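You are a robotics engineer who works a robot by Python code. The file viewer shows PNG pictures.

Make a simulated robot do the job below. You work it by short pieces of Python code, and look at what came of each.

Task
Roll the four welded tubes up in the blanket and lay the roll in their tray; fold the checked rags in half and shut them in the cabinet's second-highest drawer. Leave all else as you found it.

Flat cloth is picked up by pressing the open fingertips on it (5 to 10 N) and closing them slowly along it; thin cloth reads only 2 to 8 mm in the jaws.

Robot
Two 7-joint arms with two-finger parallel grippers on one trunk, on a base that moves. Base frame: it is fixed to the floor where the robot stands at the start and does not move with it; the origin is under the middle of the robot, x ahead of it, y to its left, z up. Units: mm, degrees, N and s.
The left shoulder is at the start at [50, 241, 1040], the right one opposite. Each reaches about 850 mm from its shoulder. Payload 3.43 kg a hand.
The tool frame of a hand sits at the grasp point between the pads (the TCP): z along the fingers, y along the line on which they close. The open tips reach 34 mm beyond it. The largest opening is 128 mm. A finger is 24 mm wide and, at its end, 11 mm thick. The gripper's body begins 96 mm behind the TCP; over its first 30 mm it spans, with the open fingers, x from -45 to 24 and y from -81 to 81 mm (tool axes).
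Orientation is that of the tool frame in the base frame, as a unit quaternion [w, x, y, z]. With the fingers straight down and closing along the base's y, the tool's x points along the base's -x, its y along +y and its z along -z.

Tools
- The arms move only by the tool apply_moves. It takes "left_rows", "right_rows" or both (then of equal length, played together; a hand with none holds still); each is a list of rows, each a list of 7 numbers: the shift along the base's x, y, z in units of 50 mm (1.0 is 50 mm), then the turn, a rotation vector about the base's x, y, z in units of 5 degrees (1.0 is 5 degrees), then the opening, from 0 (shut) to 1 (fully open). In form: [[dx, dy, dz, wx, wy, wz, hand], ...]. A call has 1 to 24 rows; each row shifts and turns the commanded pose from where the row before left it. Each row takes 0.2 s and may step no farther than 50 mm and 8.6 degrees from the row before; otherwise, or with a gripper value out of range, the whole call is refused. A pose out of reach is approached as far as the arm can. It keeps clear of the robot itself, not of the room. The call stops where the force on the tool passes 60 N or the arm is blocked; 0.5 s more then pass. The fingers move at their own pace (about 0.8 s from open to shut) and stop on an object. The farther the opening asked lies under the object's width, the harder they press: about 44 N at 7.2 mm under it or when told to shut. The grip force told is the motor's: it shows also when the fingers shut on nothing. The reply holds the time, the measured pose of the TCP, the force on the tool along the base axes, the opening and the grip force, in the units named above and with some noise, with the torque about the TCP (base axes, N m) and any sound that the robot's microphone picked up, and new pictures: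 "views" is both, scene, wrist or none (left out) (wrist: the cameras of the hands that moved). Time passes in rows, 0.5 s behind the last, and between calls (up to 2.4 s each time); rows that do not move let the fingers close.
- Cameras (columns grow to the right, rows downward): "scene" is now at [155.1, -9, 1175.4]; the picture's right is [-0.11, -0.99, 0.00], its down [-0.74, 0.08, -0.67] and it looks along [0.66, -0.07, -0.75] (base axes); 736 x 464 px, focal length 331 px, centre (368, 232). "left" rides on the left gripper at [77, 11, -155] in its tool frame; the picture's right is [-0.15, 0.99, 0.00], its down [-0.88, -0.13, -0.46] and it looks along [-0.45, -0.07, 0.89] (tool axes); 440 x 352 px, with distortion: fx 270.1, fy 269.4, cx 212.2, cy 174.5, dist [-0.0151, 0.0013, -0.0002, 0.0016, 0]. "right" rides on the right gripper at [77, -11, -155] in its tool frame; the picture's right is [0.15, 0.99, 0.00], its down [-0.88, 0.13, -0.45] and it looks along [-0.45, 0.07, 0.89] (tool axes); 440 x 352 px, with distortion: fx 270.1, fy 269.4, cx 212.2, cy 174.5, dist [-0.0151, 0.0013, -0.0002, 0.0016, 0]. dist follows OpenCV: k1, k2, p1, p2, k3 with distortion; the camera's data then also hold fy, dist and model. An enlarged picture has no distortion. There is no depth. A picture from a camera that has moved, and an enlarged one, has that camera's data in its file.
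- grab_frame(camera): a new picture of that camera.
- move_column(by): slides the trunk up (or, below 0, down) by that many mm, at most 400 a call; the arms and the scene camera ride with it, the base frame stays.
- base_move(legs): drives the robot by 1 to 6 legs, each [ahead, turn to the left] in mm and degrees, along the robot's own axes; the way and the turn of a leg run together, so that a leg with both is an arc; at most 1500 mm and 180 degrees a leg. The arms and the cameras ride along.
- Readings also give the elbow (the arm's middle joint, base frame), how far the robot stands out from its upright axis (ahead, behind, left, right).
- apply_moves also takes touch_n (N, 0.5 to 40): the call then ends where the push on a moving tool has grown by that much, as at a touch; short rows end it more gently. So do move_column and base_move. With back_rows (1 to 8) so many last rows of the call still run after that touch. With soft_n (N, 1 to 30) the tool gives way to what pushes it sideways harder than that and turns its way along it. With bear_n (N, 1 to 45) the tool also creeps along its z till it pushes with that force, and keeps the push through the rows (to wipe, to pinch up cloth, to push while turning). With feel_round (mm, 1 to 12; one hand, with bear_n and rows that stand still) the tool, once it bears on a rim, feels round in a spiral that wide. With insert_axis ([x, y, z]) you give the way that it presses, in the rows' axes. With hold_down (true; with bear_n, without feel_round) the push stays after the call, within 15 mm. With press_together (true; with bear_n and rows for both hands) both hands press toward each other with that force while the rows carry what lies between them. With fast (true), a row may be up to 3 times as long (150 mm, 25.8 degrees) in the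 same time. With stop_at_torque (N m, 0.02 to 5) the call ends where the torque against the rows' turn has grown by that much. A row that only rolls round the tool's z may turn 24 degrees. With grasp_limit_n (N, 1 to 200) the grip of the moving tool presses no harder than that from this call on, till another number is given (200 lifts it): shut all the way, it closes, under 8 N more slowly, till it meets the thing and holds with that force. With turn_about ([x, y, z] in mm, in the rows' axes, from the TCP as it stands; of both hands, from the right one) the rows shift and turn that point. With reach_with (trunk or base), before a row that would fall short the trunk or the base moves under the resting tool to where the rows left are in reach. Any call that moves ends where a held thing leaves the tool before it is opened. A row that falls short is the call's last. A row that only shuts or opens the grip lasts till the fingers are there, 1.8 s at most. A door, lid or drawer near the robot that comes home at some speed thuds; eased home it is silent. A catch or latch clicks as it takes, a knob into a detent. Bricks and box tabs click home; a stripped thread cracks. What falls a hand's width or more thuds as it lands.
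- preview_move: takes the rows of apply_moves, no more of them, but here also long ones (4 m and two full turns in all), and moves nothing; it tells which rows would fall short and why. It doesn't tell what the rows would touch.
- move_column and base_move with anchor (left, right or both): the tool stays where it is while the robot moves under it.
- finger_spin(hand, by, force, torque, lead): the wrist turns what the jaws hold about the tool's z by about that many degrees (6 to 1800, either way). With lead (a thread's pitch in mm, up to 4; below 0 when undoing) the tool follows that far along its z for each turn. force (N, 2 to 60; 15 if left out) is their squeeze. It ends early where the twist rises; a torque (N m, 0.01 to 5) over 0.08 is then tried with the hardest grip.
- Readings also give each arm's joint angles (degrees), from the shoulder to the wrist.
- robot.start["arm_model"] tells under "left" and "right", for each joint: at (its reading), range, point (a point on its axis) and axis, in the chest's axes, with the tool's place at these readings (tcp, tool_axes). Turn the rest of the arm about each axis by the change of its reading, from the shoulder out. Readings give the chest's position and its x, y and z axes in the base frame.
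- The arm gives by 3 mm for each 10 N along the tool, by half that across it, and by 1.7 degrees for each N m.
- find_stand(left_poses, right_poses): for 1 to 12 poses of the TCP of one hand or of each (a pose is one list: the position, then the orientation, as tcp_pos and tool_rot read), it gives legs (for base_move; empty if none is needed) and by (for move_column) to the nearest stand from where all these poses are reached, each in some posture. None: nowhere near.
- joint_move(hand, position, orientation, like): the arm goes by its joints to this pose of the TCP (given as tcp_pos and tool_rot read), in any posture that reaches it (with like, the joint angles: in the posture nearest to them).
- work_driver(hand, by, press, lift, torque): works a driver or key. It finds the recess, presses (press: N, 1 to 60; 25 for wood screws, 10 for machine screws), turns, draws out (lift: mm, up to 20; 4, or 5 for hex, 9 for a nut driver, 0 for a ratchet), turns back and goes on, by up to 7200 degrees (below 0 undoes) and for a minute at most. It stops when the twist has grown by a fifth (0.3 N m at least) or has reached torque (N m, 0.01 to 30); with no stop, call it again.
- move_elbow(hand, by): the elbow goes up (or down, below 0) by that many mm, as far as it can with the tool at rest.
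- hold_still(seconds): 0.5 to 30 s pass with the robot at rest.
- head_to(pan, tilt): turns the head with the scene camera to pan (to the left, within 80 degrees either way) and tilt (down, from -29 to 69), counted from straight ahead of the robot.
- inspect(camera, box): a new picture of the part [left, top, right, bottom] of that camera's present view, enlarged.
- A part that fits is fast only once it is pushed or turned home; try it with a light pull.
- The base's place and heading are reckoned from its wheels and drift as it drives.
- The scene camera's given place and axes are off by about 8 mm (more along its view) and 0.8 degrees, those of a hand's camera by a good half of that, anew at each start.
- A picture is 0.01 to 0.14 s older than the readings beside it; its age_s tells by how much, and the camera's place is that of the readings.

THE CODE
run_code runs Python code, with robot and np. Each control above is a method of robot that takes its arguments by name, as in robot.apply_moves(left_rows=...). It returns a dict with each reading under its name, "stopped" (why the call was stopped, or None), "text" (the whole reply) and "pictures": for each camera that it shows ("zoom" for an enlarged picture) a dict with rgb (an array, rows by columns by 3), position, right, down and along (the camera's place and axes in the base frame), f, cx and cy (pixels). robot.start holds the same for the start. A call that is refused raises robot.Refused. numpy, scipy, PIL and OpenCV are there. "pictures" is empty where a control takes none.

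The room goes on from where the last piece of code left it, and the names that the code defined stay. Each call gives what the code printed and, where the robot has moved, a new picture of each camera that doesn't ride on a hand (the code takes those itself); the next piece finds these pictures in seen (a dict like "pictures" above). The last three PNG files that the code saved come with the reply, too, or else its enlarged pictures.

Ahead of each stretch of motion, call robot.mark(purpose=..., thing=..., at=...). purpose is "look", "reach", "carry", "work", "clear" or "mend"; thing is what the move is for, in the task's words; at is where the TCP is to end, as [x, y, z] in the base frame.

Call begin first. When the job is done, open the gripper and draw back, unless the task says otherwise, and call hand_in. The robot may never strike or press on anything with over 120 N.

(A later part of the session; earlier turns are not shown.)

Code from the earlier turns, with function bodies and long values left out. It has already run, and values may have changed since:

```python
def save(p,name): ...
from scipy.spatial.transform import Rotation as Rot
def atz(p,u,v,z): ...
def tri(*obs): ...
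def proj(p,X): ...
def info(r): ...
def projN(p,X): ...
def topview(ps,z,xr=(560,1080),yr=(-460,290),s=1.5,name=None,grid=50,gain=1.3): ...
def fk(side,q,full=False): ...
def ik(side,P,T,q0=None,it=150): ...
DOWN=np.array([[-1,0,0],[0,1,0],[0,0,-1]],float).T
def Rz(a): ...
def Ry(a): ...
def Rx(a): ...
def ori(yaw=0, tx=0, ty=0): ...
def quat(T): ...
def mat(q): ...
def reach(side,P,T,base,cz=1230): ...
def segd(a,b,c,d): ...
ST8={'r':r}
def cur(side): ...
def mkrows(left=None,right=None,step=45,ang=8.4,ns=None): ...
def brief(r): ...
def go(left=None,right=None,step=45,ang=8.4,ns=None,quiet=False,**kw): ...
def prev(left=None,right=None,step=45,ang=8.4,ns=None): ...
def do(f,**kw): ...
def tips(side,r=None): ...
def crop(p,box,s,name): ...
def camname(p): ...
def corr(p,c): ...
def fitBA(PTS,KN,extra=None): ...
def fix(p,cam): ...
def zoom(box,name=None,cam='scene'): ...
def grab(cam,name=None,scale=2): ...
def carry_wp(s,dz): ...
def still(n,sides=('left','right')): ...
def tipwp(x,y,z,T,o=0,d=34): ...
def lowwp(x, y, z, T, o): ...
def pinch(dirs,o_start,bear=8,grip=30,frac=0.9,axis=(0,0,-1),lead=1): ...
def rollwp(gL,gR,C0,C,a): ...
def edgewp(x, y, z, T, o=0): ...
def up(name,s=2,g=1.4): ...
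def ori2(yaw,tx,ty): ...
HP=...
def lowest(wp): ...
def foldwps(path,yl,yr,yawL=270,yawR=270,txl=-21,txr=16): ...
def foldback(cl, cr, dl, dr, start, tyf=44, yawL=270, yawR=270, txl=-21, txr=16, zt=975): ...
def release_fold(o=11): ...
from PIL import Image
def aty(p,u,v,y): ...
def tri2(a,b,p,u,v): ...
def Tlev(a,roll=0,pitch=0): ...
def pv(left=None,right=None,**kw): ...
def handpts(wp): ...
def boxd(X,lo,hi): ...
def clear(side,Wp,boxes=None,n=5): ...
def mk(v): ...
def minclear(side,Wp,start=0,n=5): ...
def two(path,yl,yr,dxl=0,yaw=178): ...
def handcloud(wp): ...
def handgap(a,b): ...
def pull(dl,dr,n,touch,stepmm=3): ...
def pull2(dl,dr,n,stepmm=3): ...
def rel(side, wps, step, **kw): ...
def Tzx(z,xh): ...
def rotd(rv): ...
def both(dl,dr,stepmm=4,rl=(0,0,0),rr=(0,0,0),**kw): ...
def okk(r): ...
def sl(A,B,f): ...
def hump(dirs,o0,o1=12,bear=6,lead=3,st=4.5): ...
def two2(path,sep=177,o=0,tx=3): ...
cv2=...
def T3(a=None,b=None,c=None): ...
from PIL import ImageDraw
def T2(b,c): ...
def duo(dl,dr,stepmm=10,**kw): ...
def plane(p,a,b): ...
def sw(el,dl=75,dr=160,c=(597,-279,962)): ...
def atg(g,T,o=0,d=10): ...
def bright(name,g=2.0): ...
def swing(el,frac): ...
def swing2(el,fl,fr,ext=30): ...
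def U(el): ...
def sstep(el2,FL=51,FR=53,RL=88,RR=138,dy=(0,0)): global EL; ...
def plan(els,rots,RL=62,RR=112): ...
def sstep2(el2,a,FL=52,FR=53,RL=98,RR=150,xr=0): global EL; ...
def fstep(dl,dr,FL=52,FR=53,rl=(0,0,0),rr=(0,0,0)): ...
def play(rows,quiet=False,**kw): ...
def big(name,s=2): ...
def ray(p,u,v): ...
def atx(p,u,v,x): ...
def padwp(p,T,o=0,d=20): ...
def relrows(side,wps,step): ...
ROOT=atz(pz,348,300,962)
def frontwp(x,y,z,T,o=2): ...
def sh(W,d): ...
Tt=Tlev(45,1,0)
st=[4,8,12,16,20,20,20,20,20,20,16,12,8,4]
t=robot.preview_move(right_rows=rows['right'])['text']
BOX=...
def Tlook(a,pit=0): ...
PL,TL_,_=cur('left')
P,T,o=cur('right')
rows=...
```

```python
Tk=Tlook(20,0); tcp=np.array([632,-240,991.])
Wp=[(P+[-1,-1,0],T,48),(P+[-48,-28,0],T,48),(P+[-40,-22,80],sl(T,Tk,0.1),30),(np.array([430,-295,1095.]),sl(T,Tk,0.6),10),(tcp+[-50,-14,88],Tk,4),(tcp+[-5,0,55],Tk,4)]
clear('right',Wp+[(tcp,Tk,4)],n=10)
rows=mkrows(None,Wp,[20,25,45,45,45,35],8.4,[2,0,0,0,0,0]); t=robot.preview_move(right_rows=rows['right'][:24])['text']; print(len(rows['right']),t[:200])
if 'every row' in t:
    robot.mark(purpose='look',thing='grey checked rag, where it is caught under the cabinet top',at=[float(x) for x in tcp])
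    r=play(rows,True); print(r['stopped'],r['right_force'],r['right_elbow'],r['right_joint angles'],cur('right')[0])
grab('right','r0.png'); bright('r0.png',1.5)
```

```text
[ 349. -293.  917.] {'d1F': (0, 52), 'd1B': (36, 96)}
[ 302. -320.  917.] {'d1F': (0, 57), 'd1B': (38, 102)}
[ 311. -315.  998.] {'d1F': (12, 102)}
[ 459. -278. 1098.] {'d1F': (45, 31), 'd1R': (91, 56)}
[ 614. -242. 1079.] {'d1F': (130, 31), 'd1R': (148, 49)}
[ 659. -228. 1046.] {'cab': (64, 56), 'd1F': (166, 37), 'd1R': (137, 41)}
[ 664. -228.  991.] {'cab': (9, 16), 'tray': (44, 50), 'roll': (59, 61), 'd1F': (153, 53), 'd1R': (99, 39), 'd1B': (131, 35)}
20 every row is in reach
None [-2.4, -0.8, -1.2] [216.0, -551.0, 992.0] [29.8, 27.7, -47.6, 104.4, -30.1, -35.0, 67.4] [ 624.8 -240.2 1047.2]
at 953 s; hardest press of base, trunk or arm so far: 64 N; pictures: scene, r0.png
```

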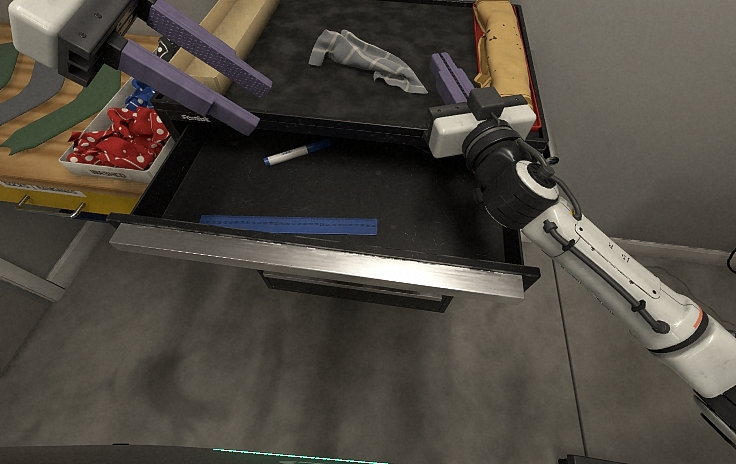

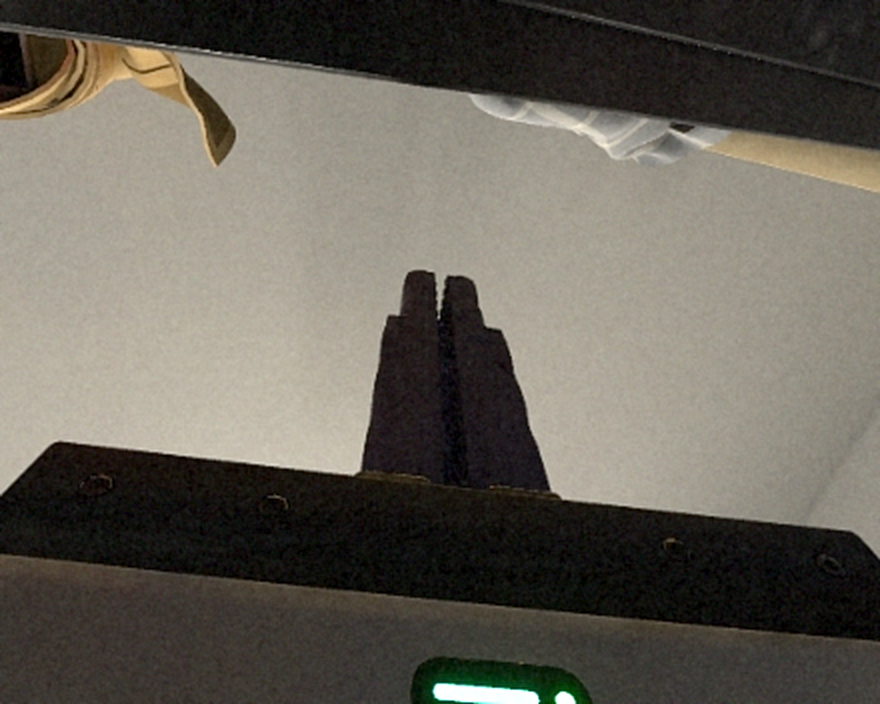

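```python
r=robot.move_elbow(hand='right',by=90); ST8['r']=r
print(r['stopped'],r['right_elbow'],r['right_joint angles'])
if r['right_elbow'][2]>1050:
    r=go(right=[(tcp+[0,0,20],Tk,4)],step=18,quiet=True); print(r['stopped'],r['right_force'],r['right_elbow'],cur('right')[0])
    if r['right_elbow'][2]>1015 and not r['stopped']:
        r=go(right=[(tcp,Tk,4)],step=7,quiet=True,touch_n=10); print(r['stopped'],r['right_force'],r['right_elbow'],cur('right')[0])
pr=grab('right','r0.png'); bright('r0.png',2.5)
print(proj(pr,ROOT+[0,0,-20]))
```

```text
None [273.0, -592.0, 1077.0] [52.8, 37.8, -77.8, 104.6, -34.9, -47.5, 95.9]
None [-0.7, 0.6, 0.2] [271.0, -581.0, 1064.0] [ 632.1 -239.2 1010.9]
None [-2.1, -0.3, -1.9] [265.0, -577.0, 1053.0] [ 631.8 -240.3  991. ]
[225.005  77.629]
at 956 s; hardest press of base, trunk or arm so far: 64 N; pictures: scene, r0.png
```

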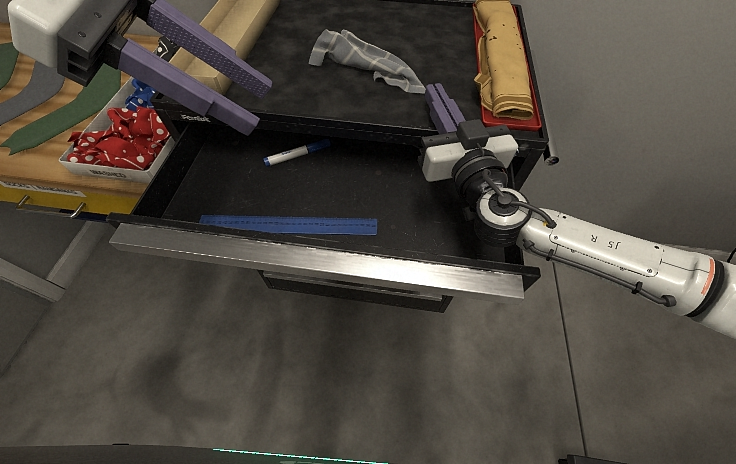

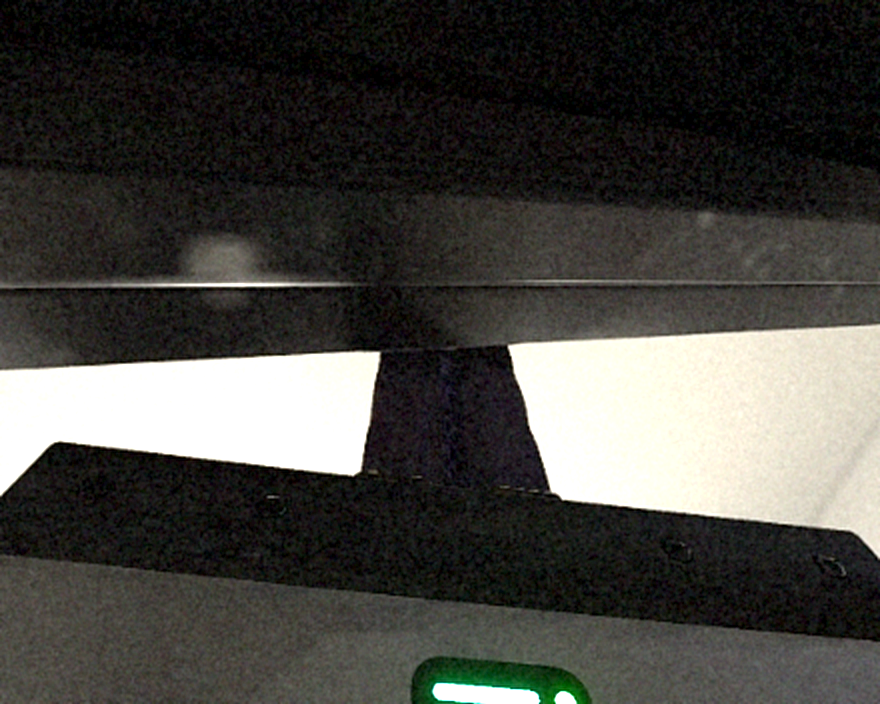

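```python
def avgzoom(box,cam,n=10):
    acc=None
    for i in range(n):
        p=robot.inspect(camera=cam,box=[int(b) for b in box])['pictures']['zoom']
        a=np.asarray(p['rgb']).astype(float); acc=a if acc is None else acc+a
    return acc/n,fix(p,cam)
A_,pa=avgzoom((135,0,315,144),'right',12)
print(A_.shape,A_.mean(),np.percentile(A_,[5,50,95,99.5]))
def show(A,name,g,marks=None,p=None,s=2,blur=0.8):
    B=cv2.GaussianBlur(A,(0,0),blur)
    im=Image.fromarray((np.clip(B*g/255,0,1)**0.75*255).astype(np.uint8)).resize((A.shape[1]*s,A.shape[0]*s),Image.LANCZOS)
    d=ImageDraw.Draw(im)
    for X,col in (marks or []):
        u,v=proj(p,X)*s; d.ellipse([u-3,v-3,u+3,v+3],outline=col)
    im.save(name)
mk_=[((586.5,y,930),'red') for y in (-300,-280,-260)]+[((606.5,y,930),'yellow') for y in (-290,-270,-250)]+[((ROOT[0],ROOT[1],z),'lime') for z in (952,940,930)]+[((1030,y,930),'cyan') for y in (-120,-60,0)]
show(A_,'z1.png',5,mk_,pa); show(A_,'z2.png',10,None,pa,blur=1.5)
```

```text
(351, 440, 3) 10.097141104779991 [ 1.5    6.333 29.25  50.833]
at 956 s; hardest press of base, trunk or arm so far: 64 N; pictures: z1.png, z2.png
```

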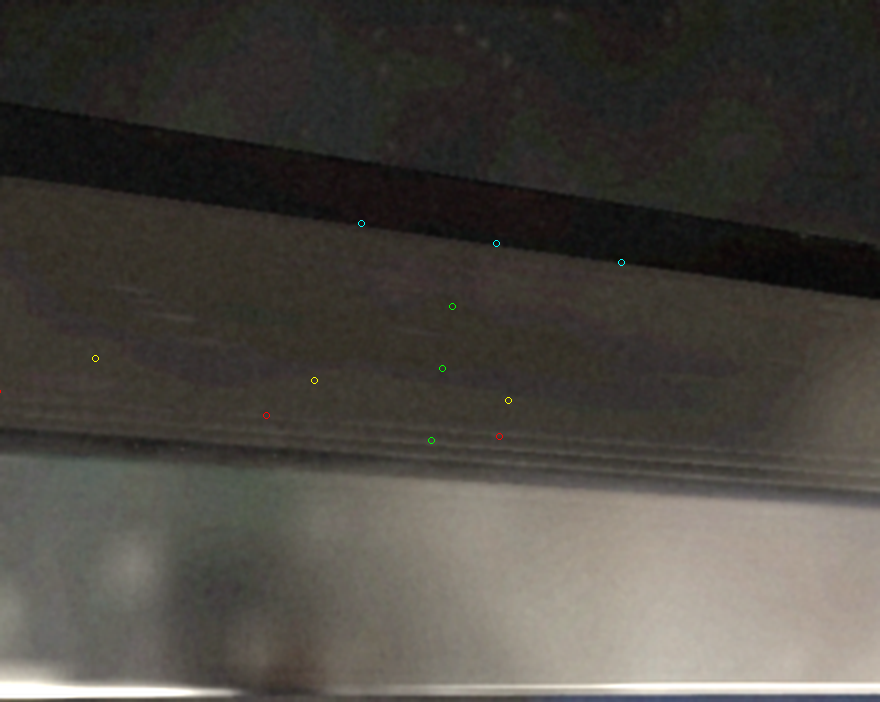

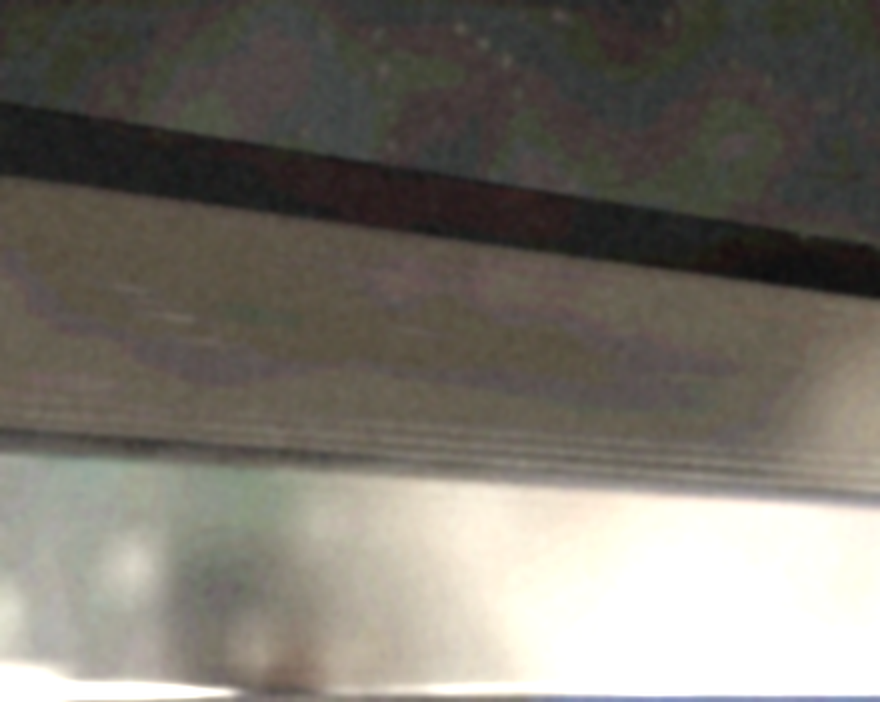

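```python
P,T,o=cur('right')
Wp=[(tcp+[-5,0,55],Tk,4),(tcp+[-50,-14,90],Tk,4),(np.array([430,-295,1095.]),sl(Tt,Tk,0.6),4),(np.array([285,-340,1000.]),sl(Tt,Tk,0.1),2),frontwp(313,-315,917,Tt)]
clear('right',Wp,n=10)
rows=mkrows(None,Wp,[25,40,45,45,30],8.4,None); t=robot.preview_move(right_rows=rows['right'][:24])['text']; print(len(rows['right']),t[:200])
if 'every row' in t:
    robot.mark(purpose='reach',thing="the cabinet's top drawer",at=[float(x) for x in Wp[-1][0]])
    r=play(rows,True); print(r['stopped'],r['right_force'],r['right_elbow'],r['right_joint angles'],cur('right')[0])
    F,H=handpts(cur('right')); print(F[np.argmax(F[:,0])])
zoom((380,200,600,350),'z1.png'); bright('z1.png',1.3)
```

```text
[ 659. -228. 1046.] {'cab': (14, 17), 'tray': (46, 51), 'd1F': (155, 53), 'd1R': (102, 39), 'd1B': (137, 41)}
[ 614. -242. 1081.] {'d1F': (168, 38), 'd1R': (139, 41)}
[ 459. -278. 1098.] {'d1F': (132, 32), 'd1R': (148, 49)}
[ 310. -317. 1001.] {'d1F': (57, 32), 'd1R': (97, 56)}
[ 305. -307.  916.] {'d1F': (12, 98)}
19 every row is in reach
None [-1.8, -1.2, -0.1] [119.0, -714.0, 1126.0] [27.7, 71.9, -110.6, 122.8, -110.5, -58.9, 49.4] [ 280.3 -331.   915.5]
[ 312.799 -315.334  926.428]
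at 960 s; hardest press of base, trunk or arm so far: 64 N; pictures: scene, z1.png
```

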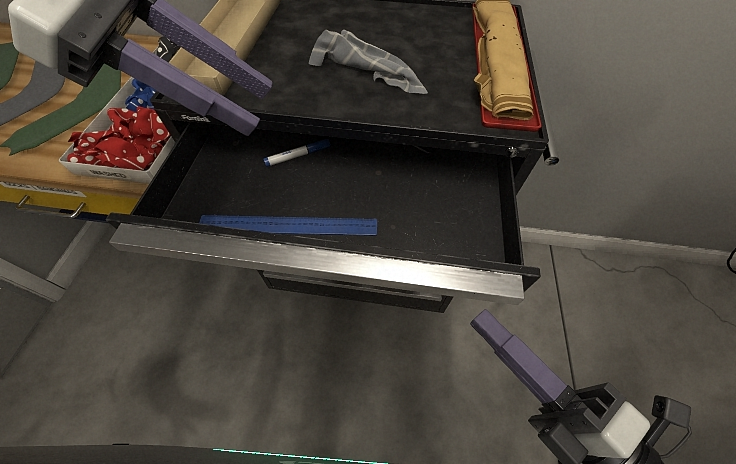

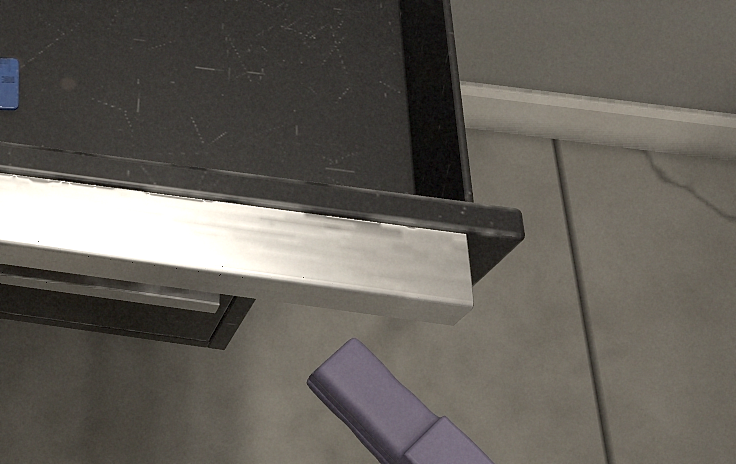

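```python
robot.mark(purpose='work',thing="the cabinet's top drawer",at=[520,-336,916])
st=[7,6,5,6,10,14,18,22,22,22,22,20,18,14,10,6,4]
rows={'right':[[s/50,-0.02*s/50,0,0,0,0,2/128] for s in st]}
t=robot.preview_move(right_rows=rows['right'])['text']; print(sum(st),t)
r=play(rows,True); print(r['stopped'],r['right_force'],cur('right')[0])
if not r['stopped']:
    r=play({'right':[[3/50,-0.06/50,0,0,0,0,2/128]]*9},True,touch_n=12); print(r['stopped'],r['right_force'])
    F,H=handpts(cur('right')); print(F[np.argmax(F[:,0])])
zoom((400,120,560,230),'z1.png'); bright('z1.png',1.5)
pz=zoom((290,15,440,110),'z2.png'); bright('z2.png',1.3)
```

```text
226 every row is in reach
None [-3.0, -1.9, -0.3] [ 506.6 -335.8  916. ]
!! heard: click
stopped in row 8 (right hand): the force on the tool changed by as much as was asked; the commanded pose now lies on the row's line, as far along as the tool got [-5.5, -1.4, 2.0]
[ 552.583 -319.625  925.622]
at 967 s; hardest press of base, trunk or arm so far: 64 N; pictures: scene, z1.png, z2.png
```

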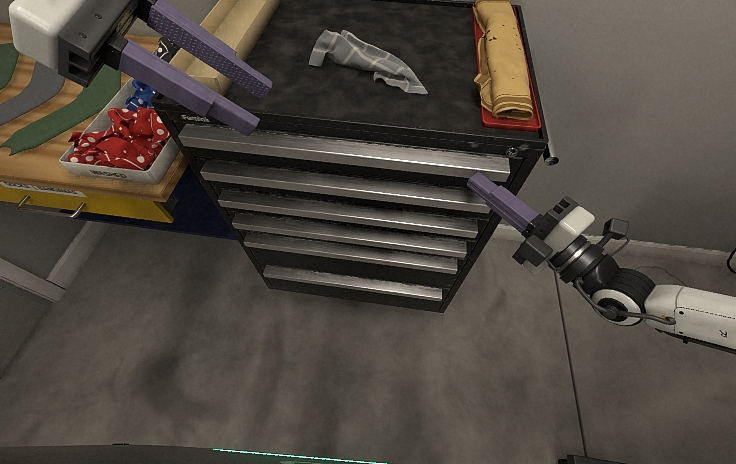

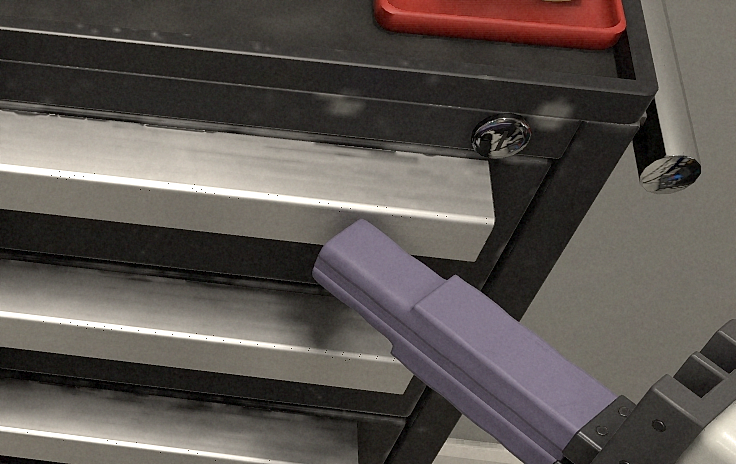

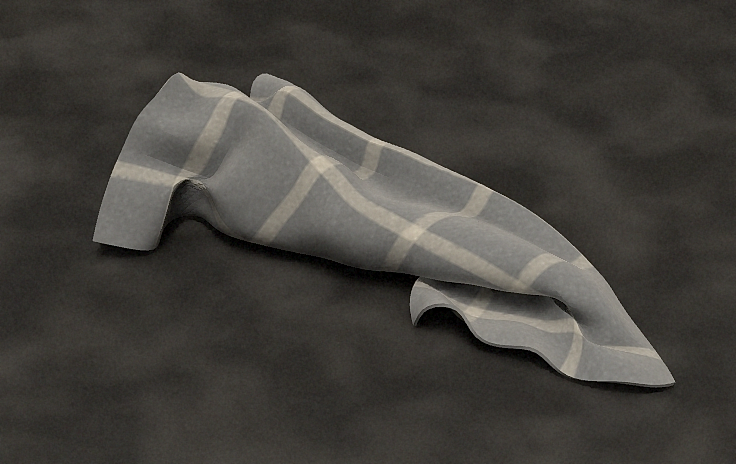

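```python
for nm,uv,z in (('tip',(674,384),962),('near1',(410,320),965),('near2',(380,270),963),('near3',(255,243),963),('near4',(95,241),962),('far1',(600,275),965),('far2',(490,190),968),('far3',(385,143),968),('far4',(262,75),970),('far5',(180,73),975),('ridge',(320,160),985),('ridge2',(410,230),980)):
    print(nm,atz(pz,*uv,z).round(1))
pc=zoom((490,100,560,170),'z1.png'); bright('z1.png',2.0)
```

```text
tip [ 692.3 -224.3  962. ]
near1 [ 713.7 -123.2  965. ]
near2 [ 747.1 -107.6  963. ]
near3 [758.5 -56.1 963. ]
near4 [753.    7.7 962. ]
far1 [ 752.1 -193.5  965. ]
far2 [ 799.5 -146.2  968. ]
far3 [828.  -99.8 968. ]
far4 [870.  -41.3 970. ]
far5 [857.1  -8.4 975. ]
ridge [781.7 -79.5 985. ]
ridge2 [ 747.5 -119.   980. ]
at 967 s; hardest press of base, trunk or arm so far: 64 N; pictures: z1.png
```

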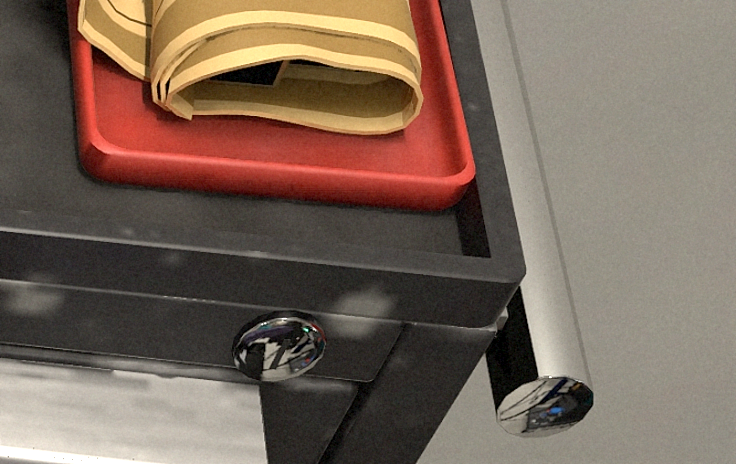

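```python
print('rim inner corner',atz(pc,490,257,970).round(1),'outer',atz(pc,524,278,970).round(1),'rim inner left',atz(pc,0,212,970).round(1))
print('seam top',atx(pc,405,325,585).round(1),'seam bottom',atx(pc,372,380,585).round(1))
print('tray front top',atz(pc,110,153,972).round(1),atz(pc,445,181,972).round(1),'tray bottom',atz(pc,430,209,960).round(1))
print('side handle end',atx(pc,545,406,600).round(1))
BOX={'cab':([585,-425,0],[1050,252,970]),'h':([551,-372,500],[600,214,930]),'tray':([617,-412,960],[1030,-316,973]),'roll':([630,-402,960],[1025,-322,1012]),'bin':BOX['bin'],'sideh':([590,-490,880],[1000,-420,950])}
Tg=ori2(62,14,12)
print(Tg.round(3))
G=np.array([783,-107,0.])
P,T,o=cur('right')
pre=tipwp(G[0]-120-12,G[1]-14,1060,Tg,100)
Wp=[(P+[-35,-12,20],T,10),tipwp(520,-270,1040,sl(T,Tg,0.45),50),pre]
clear('right',Wp,n=10); print([handgap(w,cur('left')) for w in Wp])
rows=mkrows(None,Wp,[25,45,45],8.4,None); print(len(rows['right']),robot.preview_move(right_rows=rows['right'][:24])['text'][:200])
Wq=Wp+[tipwp(G[0]-120,G[1]-6,960,Tg,100)]
print(robot.preview_move(right_rows=mkrows(None,Wq,45,8.4,None)['right'][:24])['text'][:200])
```

```text
rim inner corner [ 590.1 -410.4  970. ] outer [ 583.7 -417.4  970. ] rim inner left [ 590.7 -293.3  970. ]
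seam top [ 585.  -397.5  951.1] seam bottom [ 585.  -397.2  932. ]
tray front top [ 613.4 -320.8  972. ] [ 613.7 -402.3  972. ] tray bottom [ 617.7 -404.4  960. ]
side handle end [ 600.  -451.1  914.3]
[[-0.415 -0.887  0.202]
 [-0.857  0.456  0.242]
 [-0.307 -0.072 -0.949]]
[ 509. -323.  935.] {'cab': (36, 114), 'h': (2, 98)}
[ 520. -270. 1040.] {'h': (33, 134)}
[ 651. -121. 1060.] {}
[320, 212, 113]
15 every row is in reach
every row is in reach
at 967 s; hardest press of base, trunk or arm so far: 64 N; pictures: scene
```

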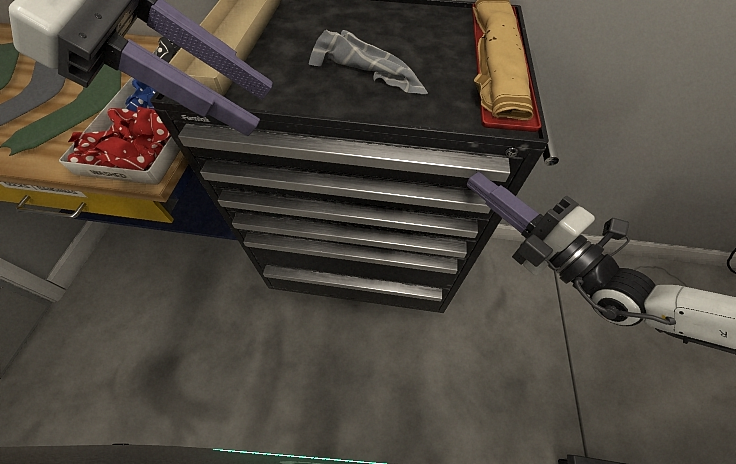

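```python
def Tlean(yaw,lean):
    hdv=np.array([np.cos(np.radians(yaw)),np.sin(np.radians(yaw)),0]); ax=np.cross([0,0,-1.],hdv)
    return Rot.from_rotvec(ax*np.radians(lean)).as_matrix()@Rz(yaw)@DOWN
Tg=Tlean(60,20); print(Tg.round(3))
pre=tipwp(G[0]-120-16,G[1]-6-28,1050,Tg,100)
Wp=[(P+[-35,-12,20],T,10),tipwp(520,-270,1040,sl(T,Tg,0.45),50),pre]
rows=mkrows(None,Wp,[25,45,45],8.4,None)
t=robot.preview_move(right_rows=mkrows(None,Wp+[tipwp(G[0]-120,G[1]-6,962,Tg,100)],45,8.4,None)['right'][:24])['text']; print(t[:200])
if 'every row' in t:
    robot.mark(purpose='reach',thing='grey checked rag',at=[775,-121,996])
    r=play(rows,True); print(r['stopped'],r['right_elbow'])
    r=robot.base_move(legs=[[120,0]]); ST8['r']=r; print(r['stopped'],r['robot x, y, heading'],cur('right')[0],cur('left')[0])
pr=grab('right','r0.png'); bright('r0.png',1.5); pz=zoom((290,40,450,150),'z2.png'); bright('z2.png',1.3)
```

```text
[[-0.47  -0.866  0.171]
 [-0.814  0.5    0.296]
 [-0.342  0.    -0.94 ]]
every row is in reach
None [364.0, -397.0, 1275.0]
None [115.5, -181.5, 2.8] [ 762.5 -144.4 1082. ] [ 557.7    5.2 1124.9]
at 972 s; hardest press of base, trunk or arm so far: 64 N; pictures: scene, r0.png, z2.png
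```

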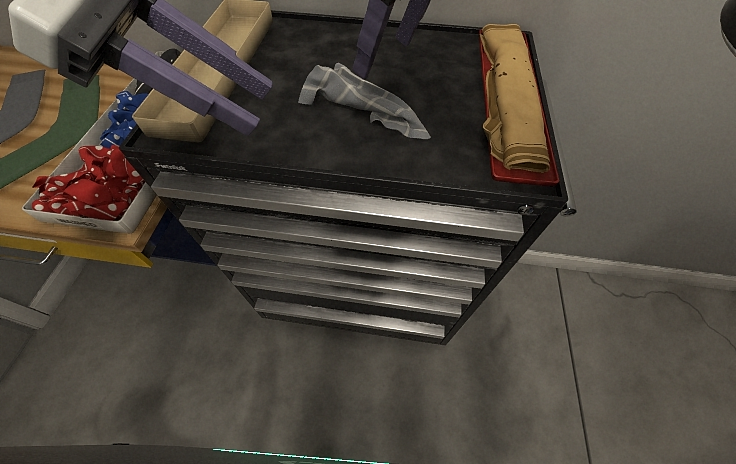

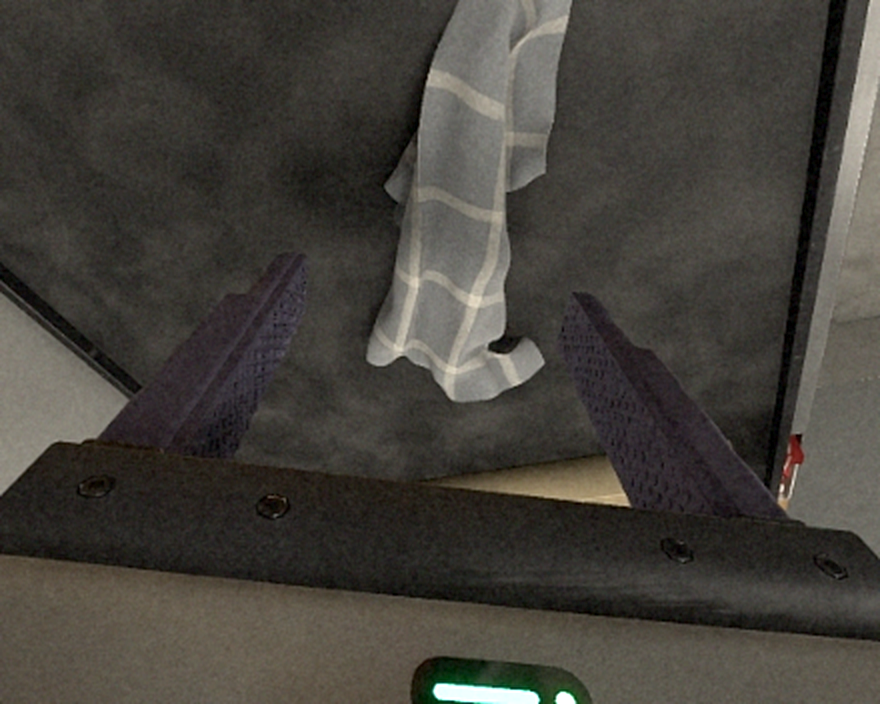

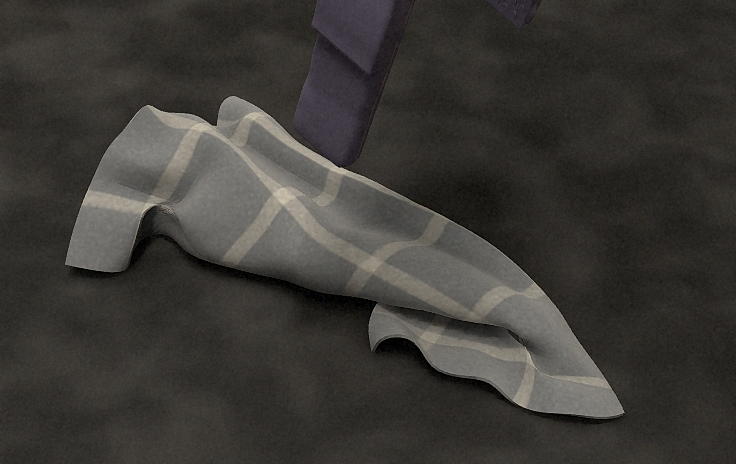

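```python
for uv in ((420,110),(548,130),(386,187),(545,175),(408,215),(506,225),(395,270),(505,300)):
    print(uv,atz(pr,uv[0]/2,uv[1]/2,966).round(1))
print('tip',atz(pz,624,415,962).round(1))
pc=zoom((500,150,580,220),'z1.png'); bright('z1.png',2.0)
```

```text
(420, 110) [ 765.5 -173.8  966. ]
(548, 130) [ 714.9 -145.3  966. ]
(386, 187) [ 795.6 -144.8  966. ]
(545, 175) [ 721.  -124.2  966. ]
(408, 215) [ 791.6 -126.3  966. ]
(506, 225) [ 746.  -103.5  966. ]
(395, 270) [812.7 -95.9 966. ]
(505, 300) [760.5 -54.1 966. ]
tip [ 694.5 -225.4  962. ]
at 972 s; hardest press of base, trunk or arm so far: 64 N; pictures: z1.png
```

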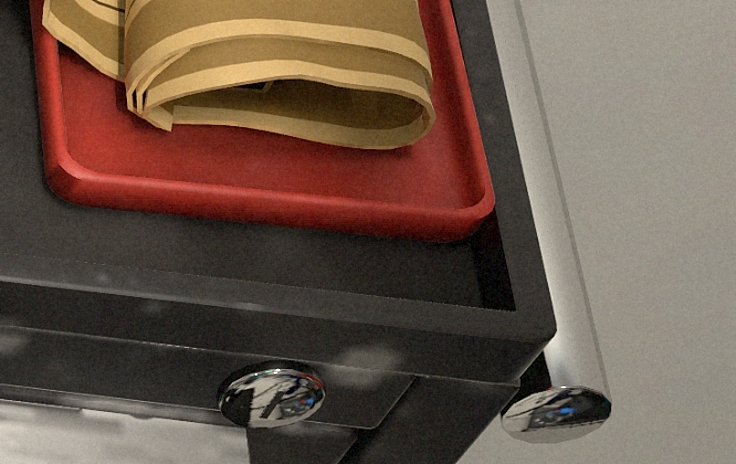

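```python
print('rim inner corner',atz(pc,514,311,970).round(1),'seam',atx(pc,416,375,587).round(1),'tray',atz(pc,465,219,972).round(1))
r=go(right=[lowwp(768,-116,990,Tg,80),lowwp(770,-112,964,Tg,78)],step=[35,14],quiet=True); print(r['stopped'],r['right_force'])
r=hump({'right':(0,0,0)},78,14,bear=4,lead=2,st=7) if not r['stopped'] else r
P,T,o=cur('right'); F,H=handpts(cur('right')); print('lowest',F[:,2].min())
if not r['stopped']:
    r=play({'right':[[0,0,4/50,0,0,0,12/128],[0,0,5/50,0,0,0,9/128],[0,0,0,0,0,0,9/128],[0,0,0,0,0,0,0],[0,0,0,0,0,0,0]]},True)
    print(r['stopped'],r['right_force'],r['right_opening'],r['right_grasp_force'])
grab('right','r0.png'); bright('r0.png',1.5); pz=zoom((290,40,450,150),'z2.png'); bright('z2.png',1.3)
```

```text
rim inner corner [ 591.5 -411.   970. ] seam [ 587.  -398.6  950.9] tray [ 614.4 -403.7  972. ]
None [0.3, -0.4, -0.6]
t=984.2 stop=None
 L P=[557.2, 5.2, 1125.5] z=[ 0.06 -0.75 -0.66] x=[-0.07 -0.67  0.74] F=[-1.7, 1.0, 0.4] open=44.2 grip=0.0 q=[48, 42, -19, 102, -78, 97, -47]
 R P=[768.1, -113.7, 995.7] z=[ 0.17  0.3  -0.94] x=[-0.47 -0.81 -0.35] F=[1.0, 1.2, 4.5] open=12.6 grip=2.0 q=[89, -5, -91, 30, 98, -69, -22]
 base [113.8, -182.4, 2.9] chest z 1230
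 >> right joints allow a turn about the tool's z of: [190.0, -150.0]
 >> hardest press of base, trunk or arm so far: 64 N
 >> stops so far: 7, the hardest at 62 N
lowest 959.6331892819362
None [-1.9, 0.5, 0.2] 4.1 44.1
at 986 s; hardest press of base, trunk or arm so far: 64 N; pictures: scene, r0.png, z2.png
```

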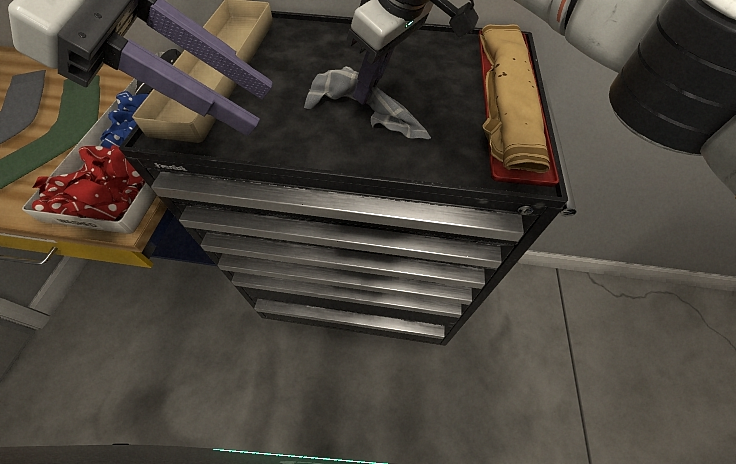

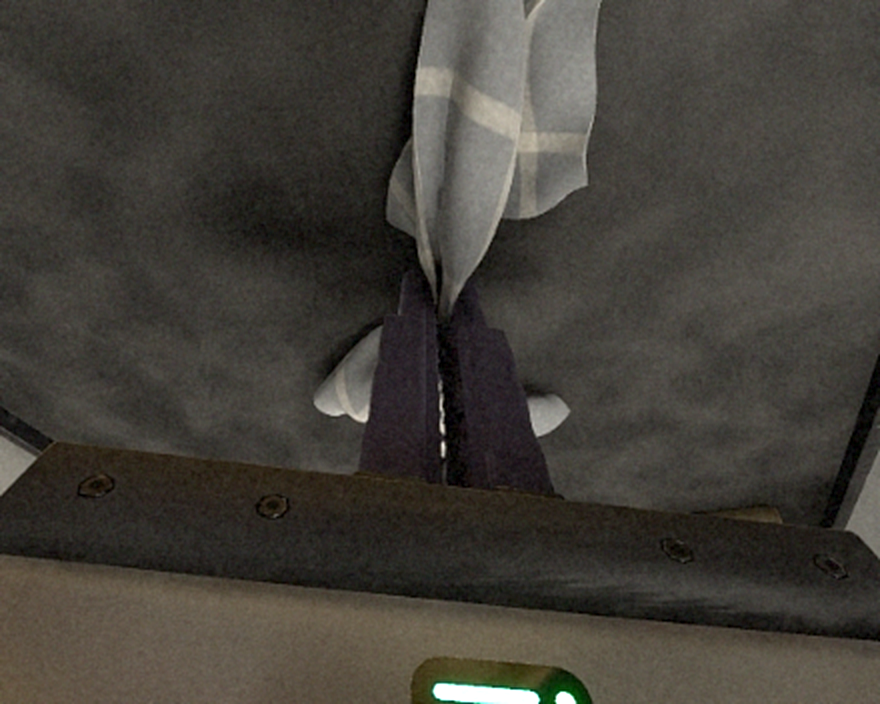

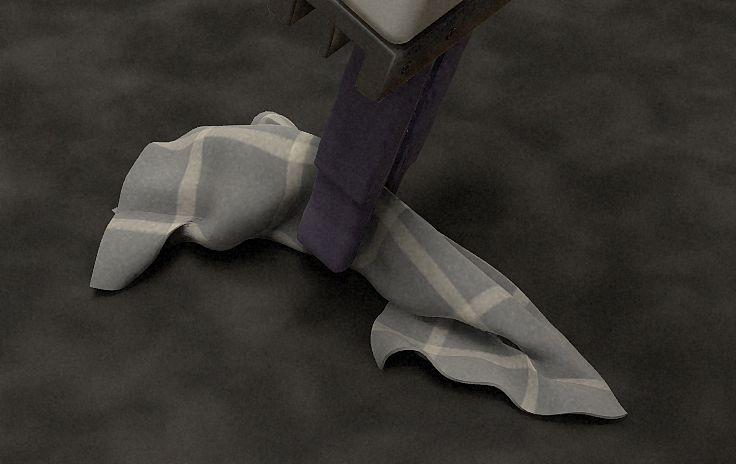

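```python
P,T,o=cur('right'); root=np.array([703,-217,962.])
def Uh(h,e): return np.array([np.cos(np.radians(h))*np.cos(np.radians(e)),np.sin(np.radians(h))*np.cos(np.radians(e)),np.sin(np.radians(e))])
TD=ori2(80,45,0)
R1=[padwp(root+108*Uh(58,35),sl(T,TD,0.1)),padwp(root+105*Uh(58,80),sl(T,TD,0.4)),padwp(root+105*Uh(212,55),sl(T,TD,0.75)),padwp(root+118*Uh(212,28),TD)]
R2=[padwp(root+150*Uh(212,26)+Uh(212,0)*140,TD)]
clear('right',R1+R2); print([handgap(a,cur('left')) for a in R1+R2])
t=robot.preview_move(right_rows=mkrows(None,R1+R2,45,8.4,None)['right'])['text']; print(t[:200])
if 'every row' in t:
    robot.mark(purpose='mend',thing='grey checked rag caught on the cabinet top',at=[float(x) for x in R2[0][0]])
    r=go(right=R1,step=28,quiet=True); print(r['stopped'],r['right_force'])
    if not r['stopped']: r=rel('right',[(Uh(212,22)*32+Uh(212,0)*25,(0,0,0))],8)
print(r['right_elbow'],r['right_joint angles'])
grab('right','r0.png'); bright('r0.png',1.5); pz=zoom((390,100,550,220),'z2.png'); bright('z2.png',1.3)
```

```text
[ 752. -137. 1011.] {'cab': (6, 123)}
[ 714. -195. 1053.] {'cab': (44, 154)}
[ 653. -240. 1037.] {'cab': (58, 125)}
[ 615. -262. 1007.] {'cab': (28, 81), 'tray': (50, 84), 'roll': (28, 61)}
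[ 470. -353. 1018.] {'cab': (30, 91), 'tray': (44, 98), 'roll': (30, 63)}
[116, 185, 212, 243, 329]
every row is in reach
None [15.0, 11.9, -7.5]
None | right [ 582.5 -282.8 1013. ] F [29.3, 22.0, -21.8] 42.6 open 4.4 44.0
[347.0, -678.0, 1192.0] [74.6, 62.3, -75.6, 105.9, 117.3, -60.1, -43.3]
at 991 s; hardest press of base, trunk or arm so far: 64 N; pictures: scene, r0.png, z2.png
```

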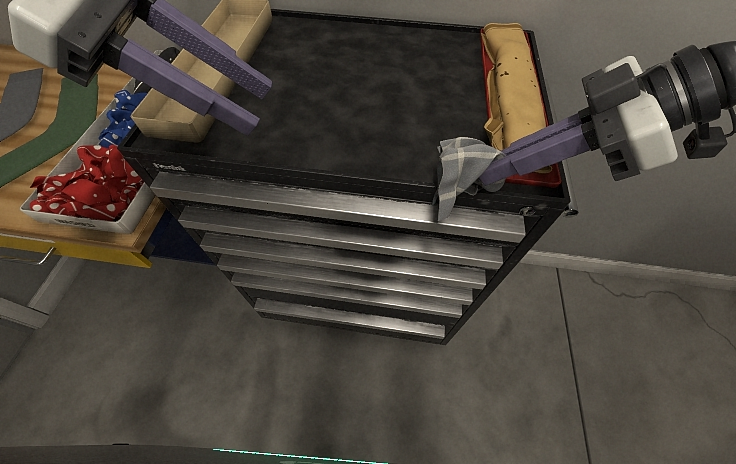

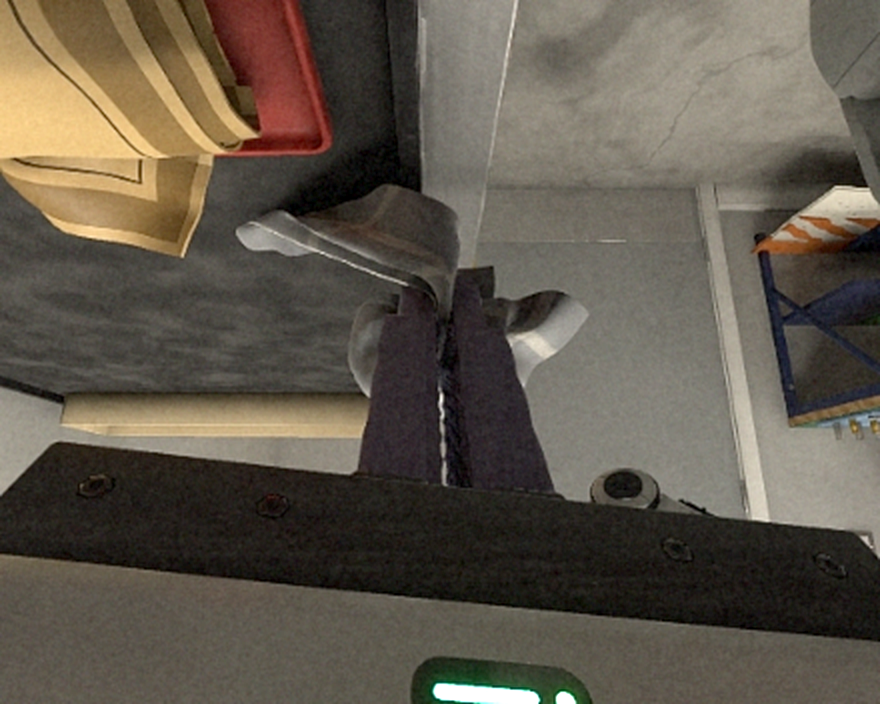

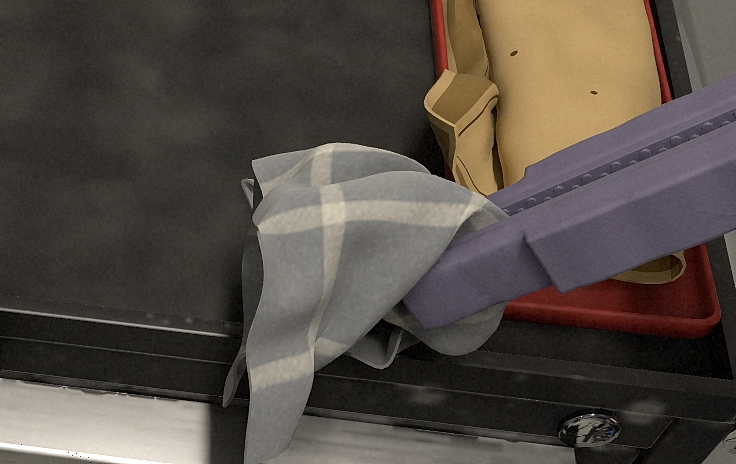

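```python
pr=grab('right'); rt=atz(pr,125,120,962); print(rt)
d=(rt[0]-600)/np.cos(np.radians(34)); print(d)
r=rel('right',[(Uh(214,0)*min(d,85)+[0,0,-4],(0,0,0))],9)
print(r['right_elbow'],r['right_joint angles'])
pr=grab('right','r0.png'); bright('r0.png',1.5); pz=zoom((410,130,570,250),'z2.png'); bright('z2.png',1.3)
```

```text
[ 676.454 -237.759  962.   ]
92.22057725418526
None | right [ 517.8 -328.9 1010.9] F [37.0, 27.5, -23.5] 51.7 open 4.6 43.9
[271.0, -717.0, 1207.0] [70.0, 78.4, -73.8, 119.2, 121.1, -57.6, -48.5]
at 993 s; hardest press of base, trunk or arm so far: 64 N; pictures: scene, r0.png, z2.png
```

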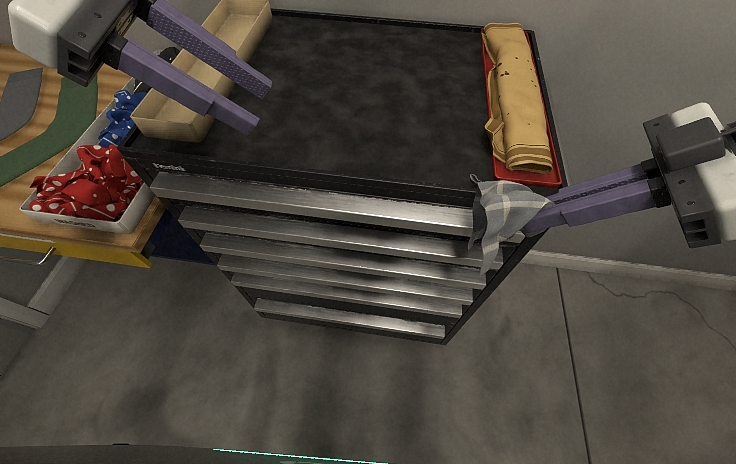

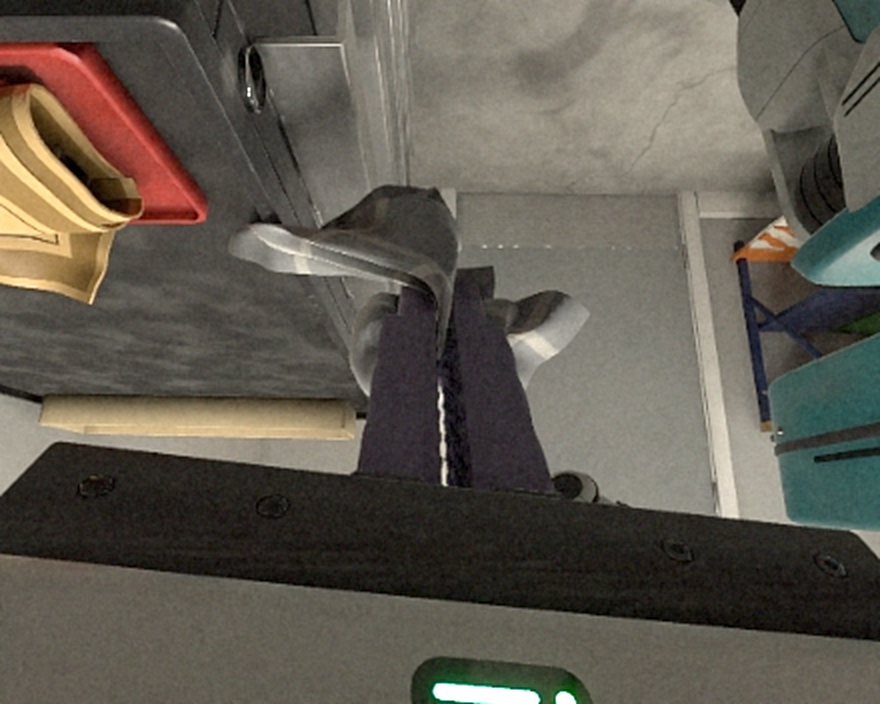

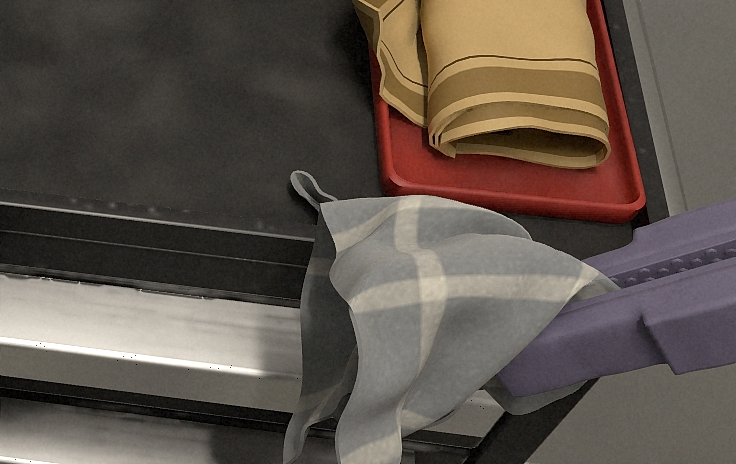

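```python
pzr=zoom((105,90,179,149),'z1.png','right'); bright('z1.png',1.6); big('z1.png')
zoom((460,165,500,195),'z2.png'); bright('z2.png',1.6)
```

```text
at 993 s; hardest press of base, trunk or arm so far: 64 N; pictures: z1.png, z2.png
```

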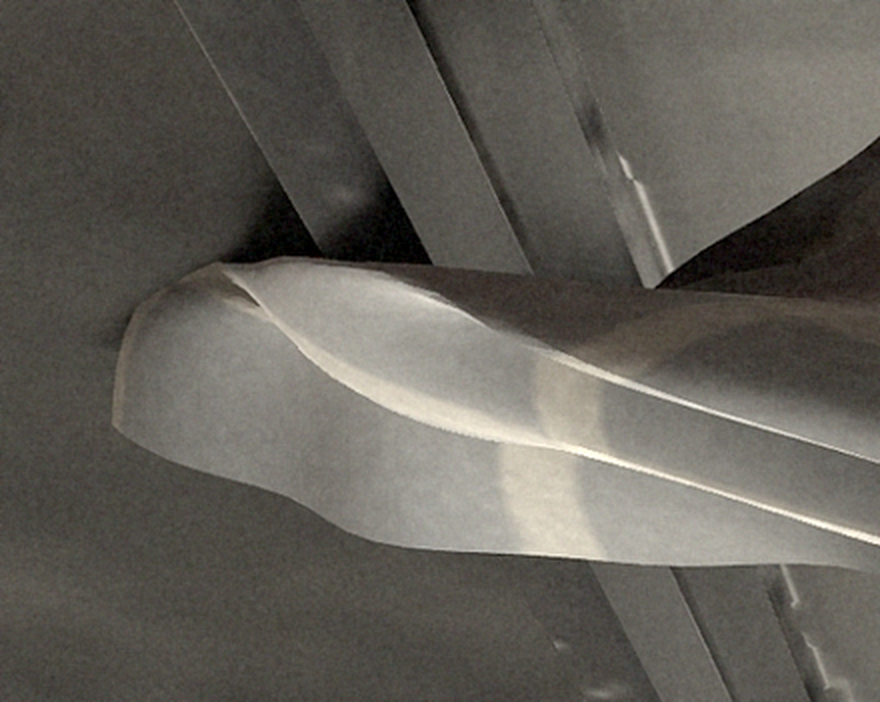

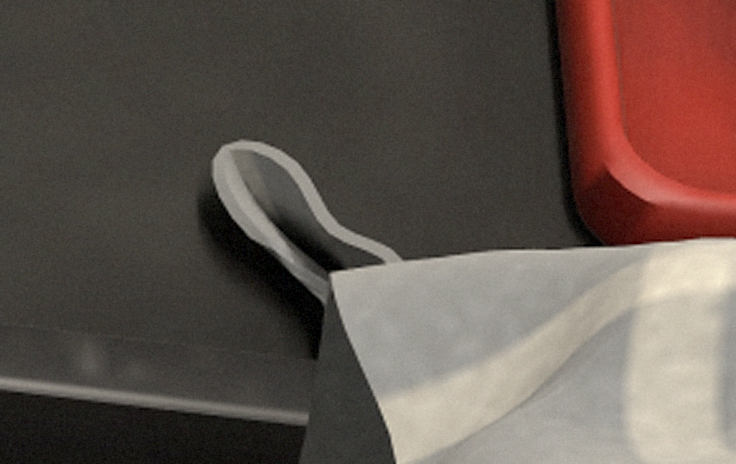

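```python
wps=[((42,-22,-6),(3,0,2)),((30,-27,-5),(4,0,3)),((0,-50,0),(0,0,0))]
t=robot.preview_move(right_rows=relrows('right',wps,10))['text']; print(t[:150])
if 'every row' in t: r=rel('right',wps,10)
print(r['right_elbow'],r['right_joint angles'])
pr=grab('right','r0.png'); bright('r0.png',1.5); pz=zoom((460,140,620,260),'z2.png'); bright('z2.png',1.3)
```

```text
every row is in reach
None | right [ 569.9 -413.8 1005.7] F [9.7, 36.3, -12.9] 39.7 open 4.2 44.3
[296.0, -706.0, 1193.0] [67.7, 72.7, -73.6, 88.0, 138.0, -76.7, -78.2]
at 997 s; hardest press of base, trunk or arm so far: 64 N; pictures: scene, r0.png, z2.png
```

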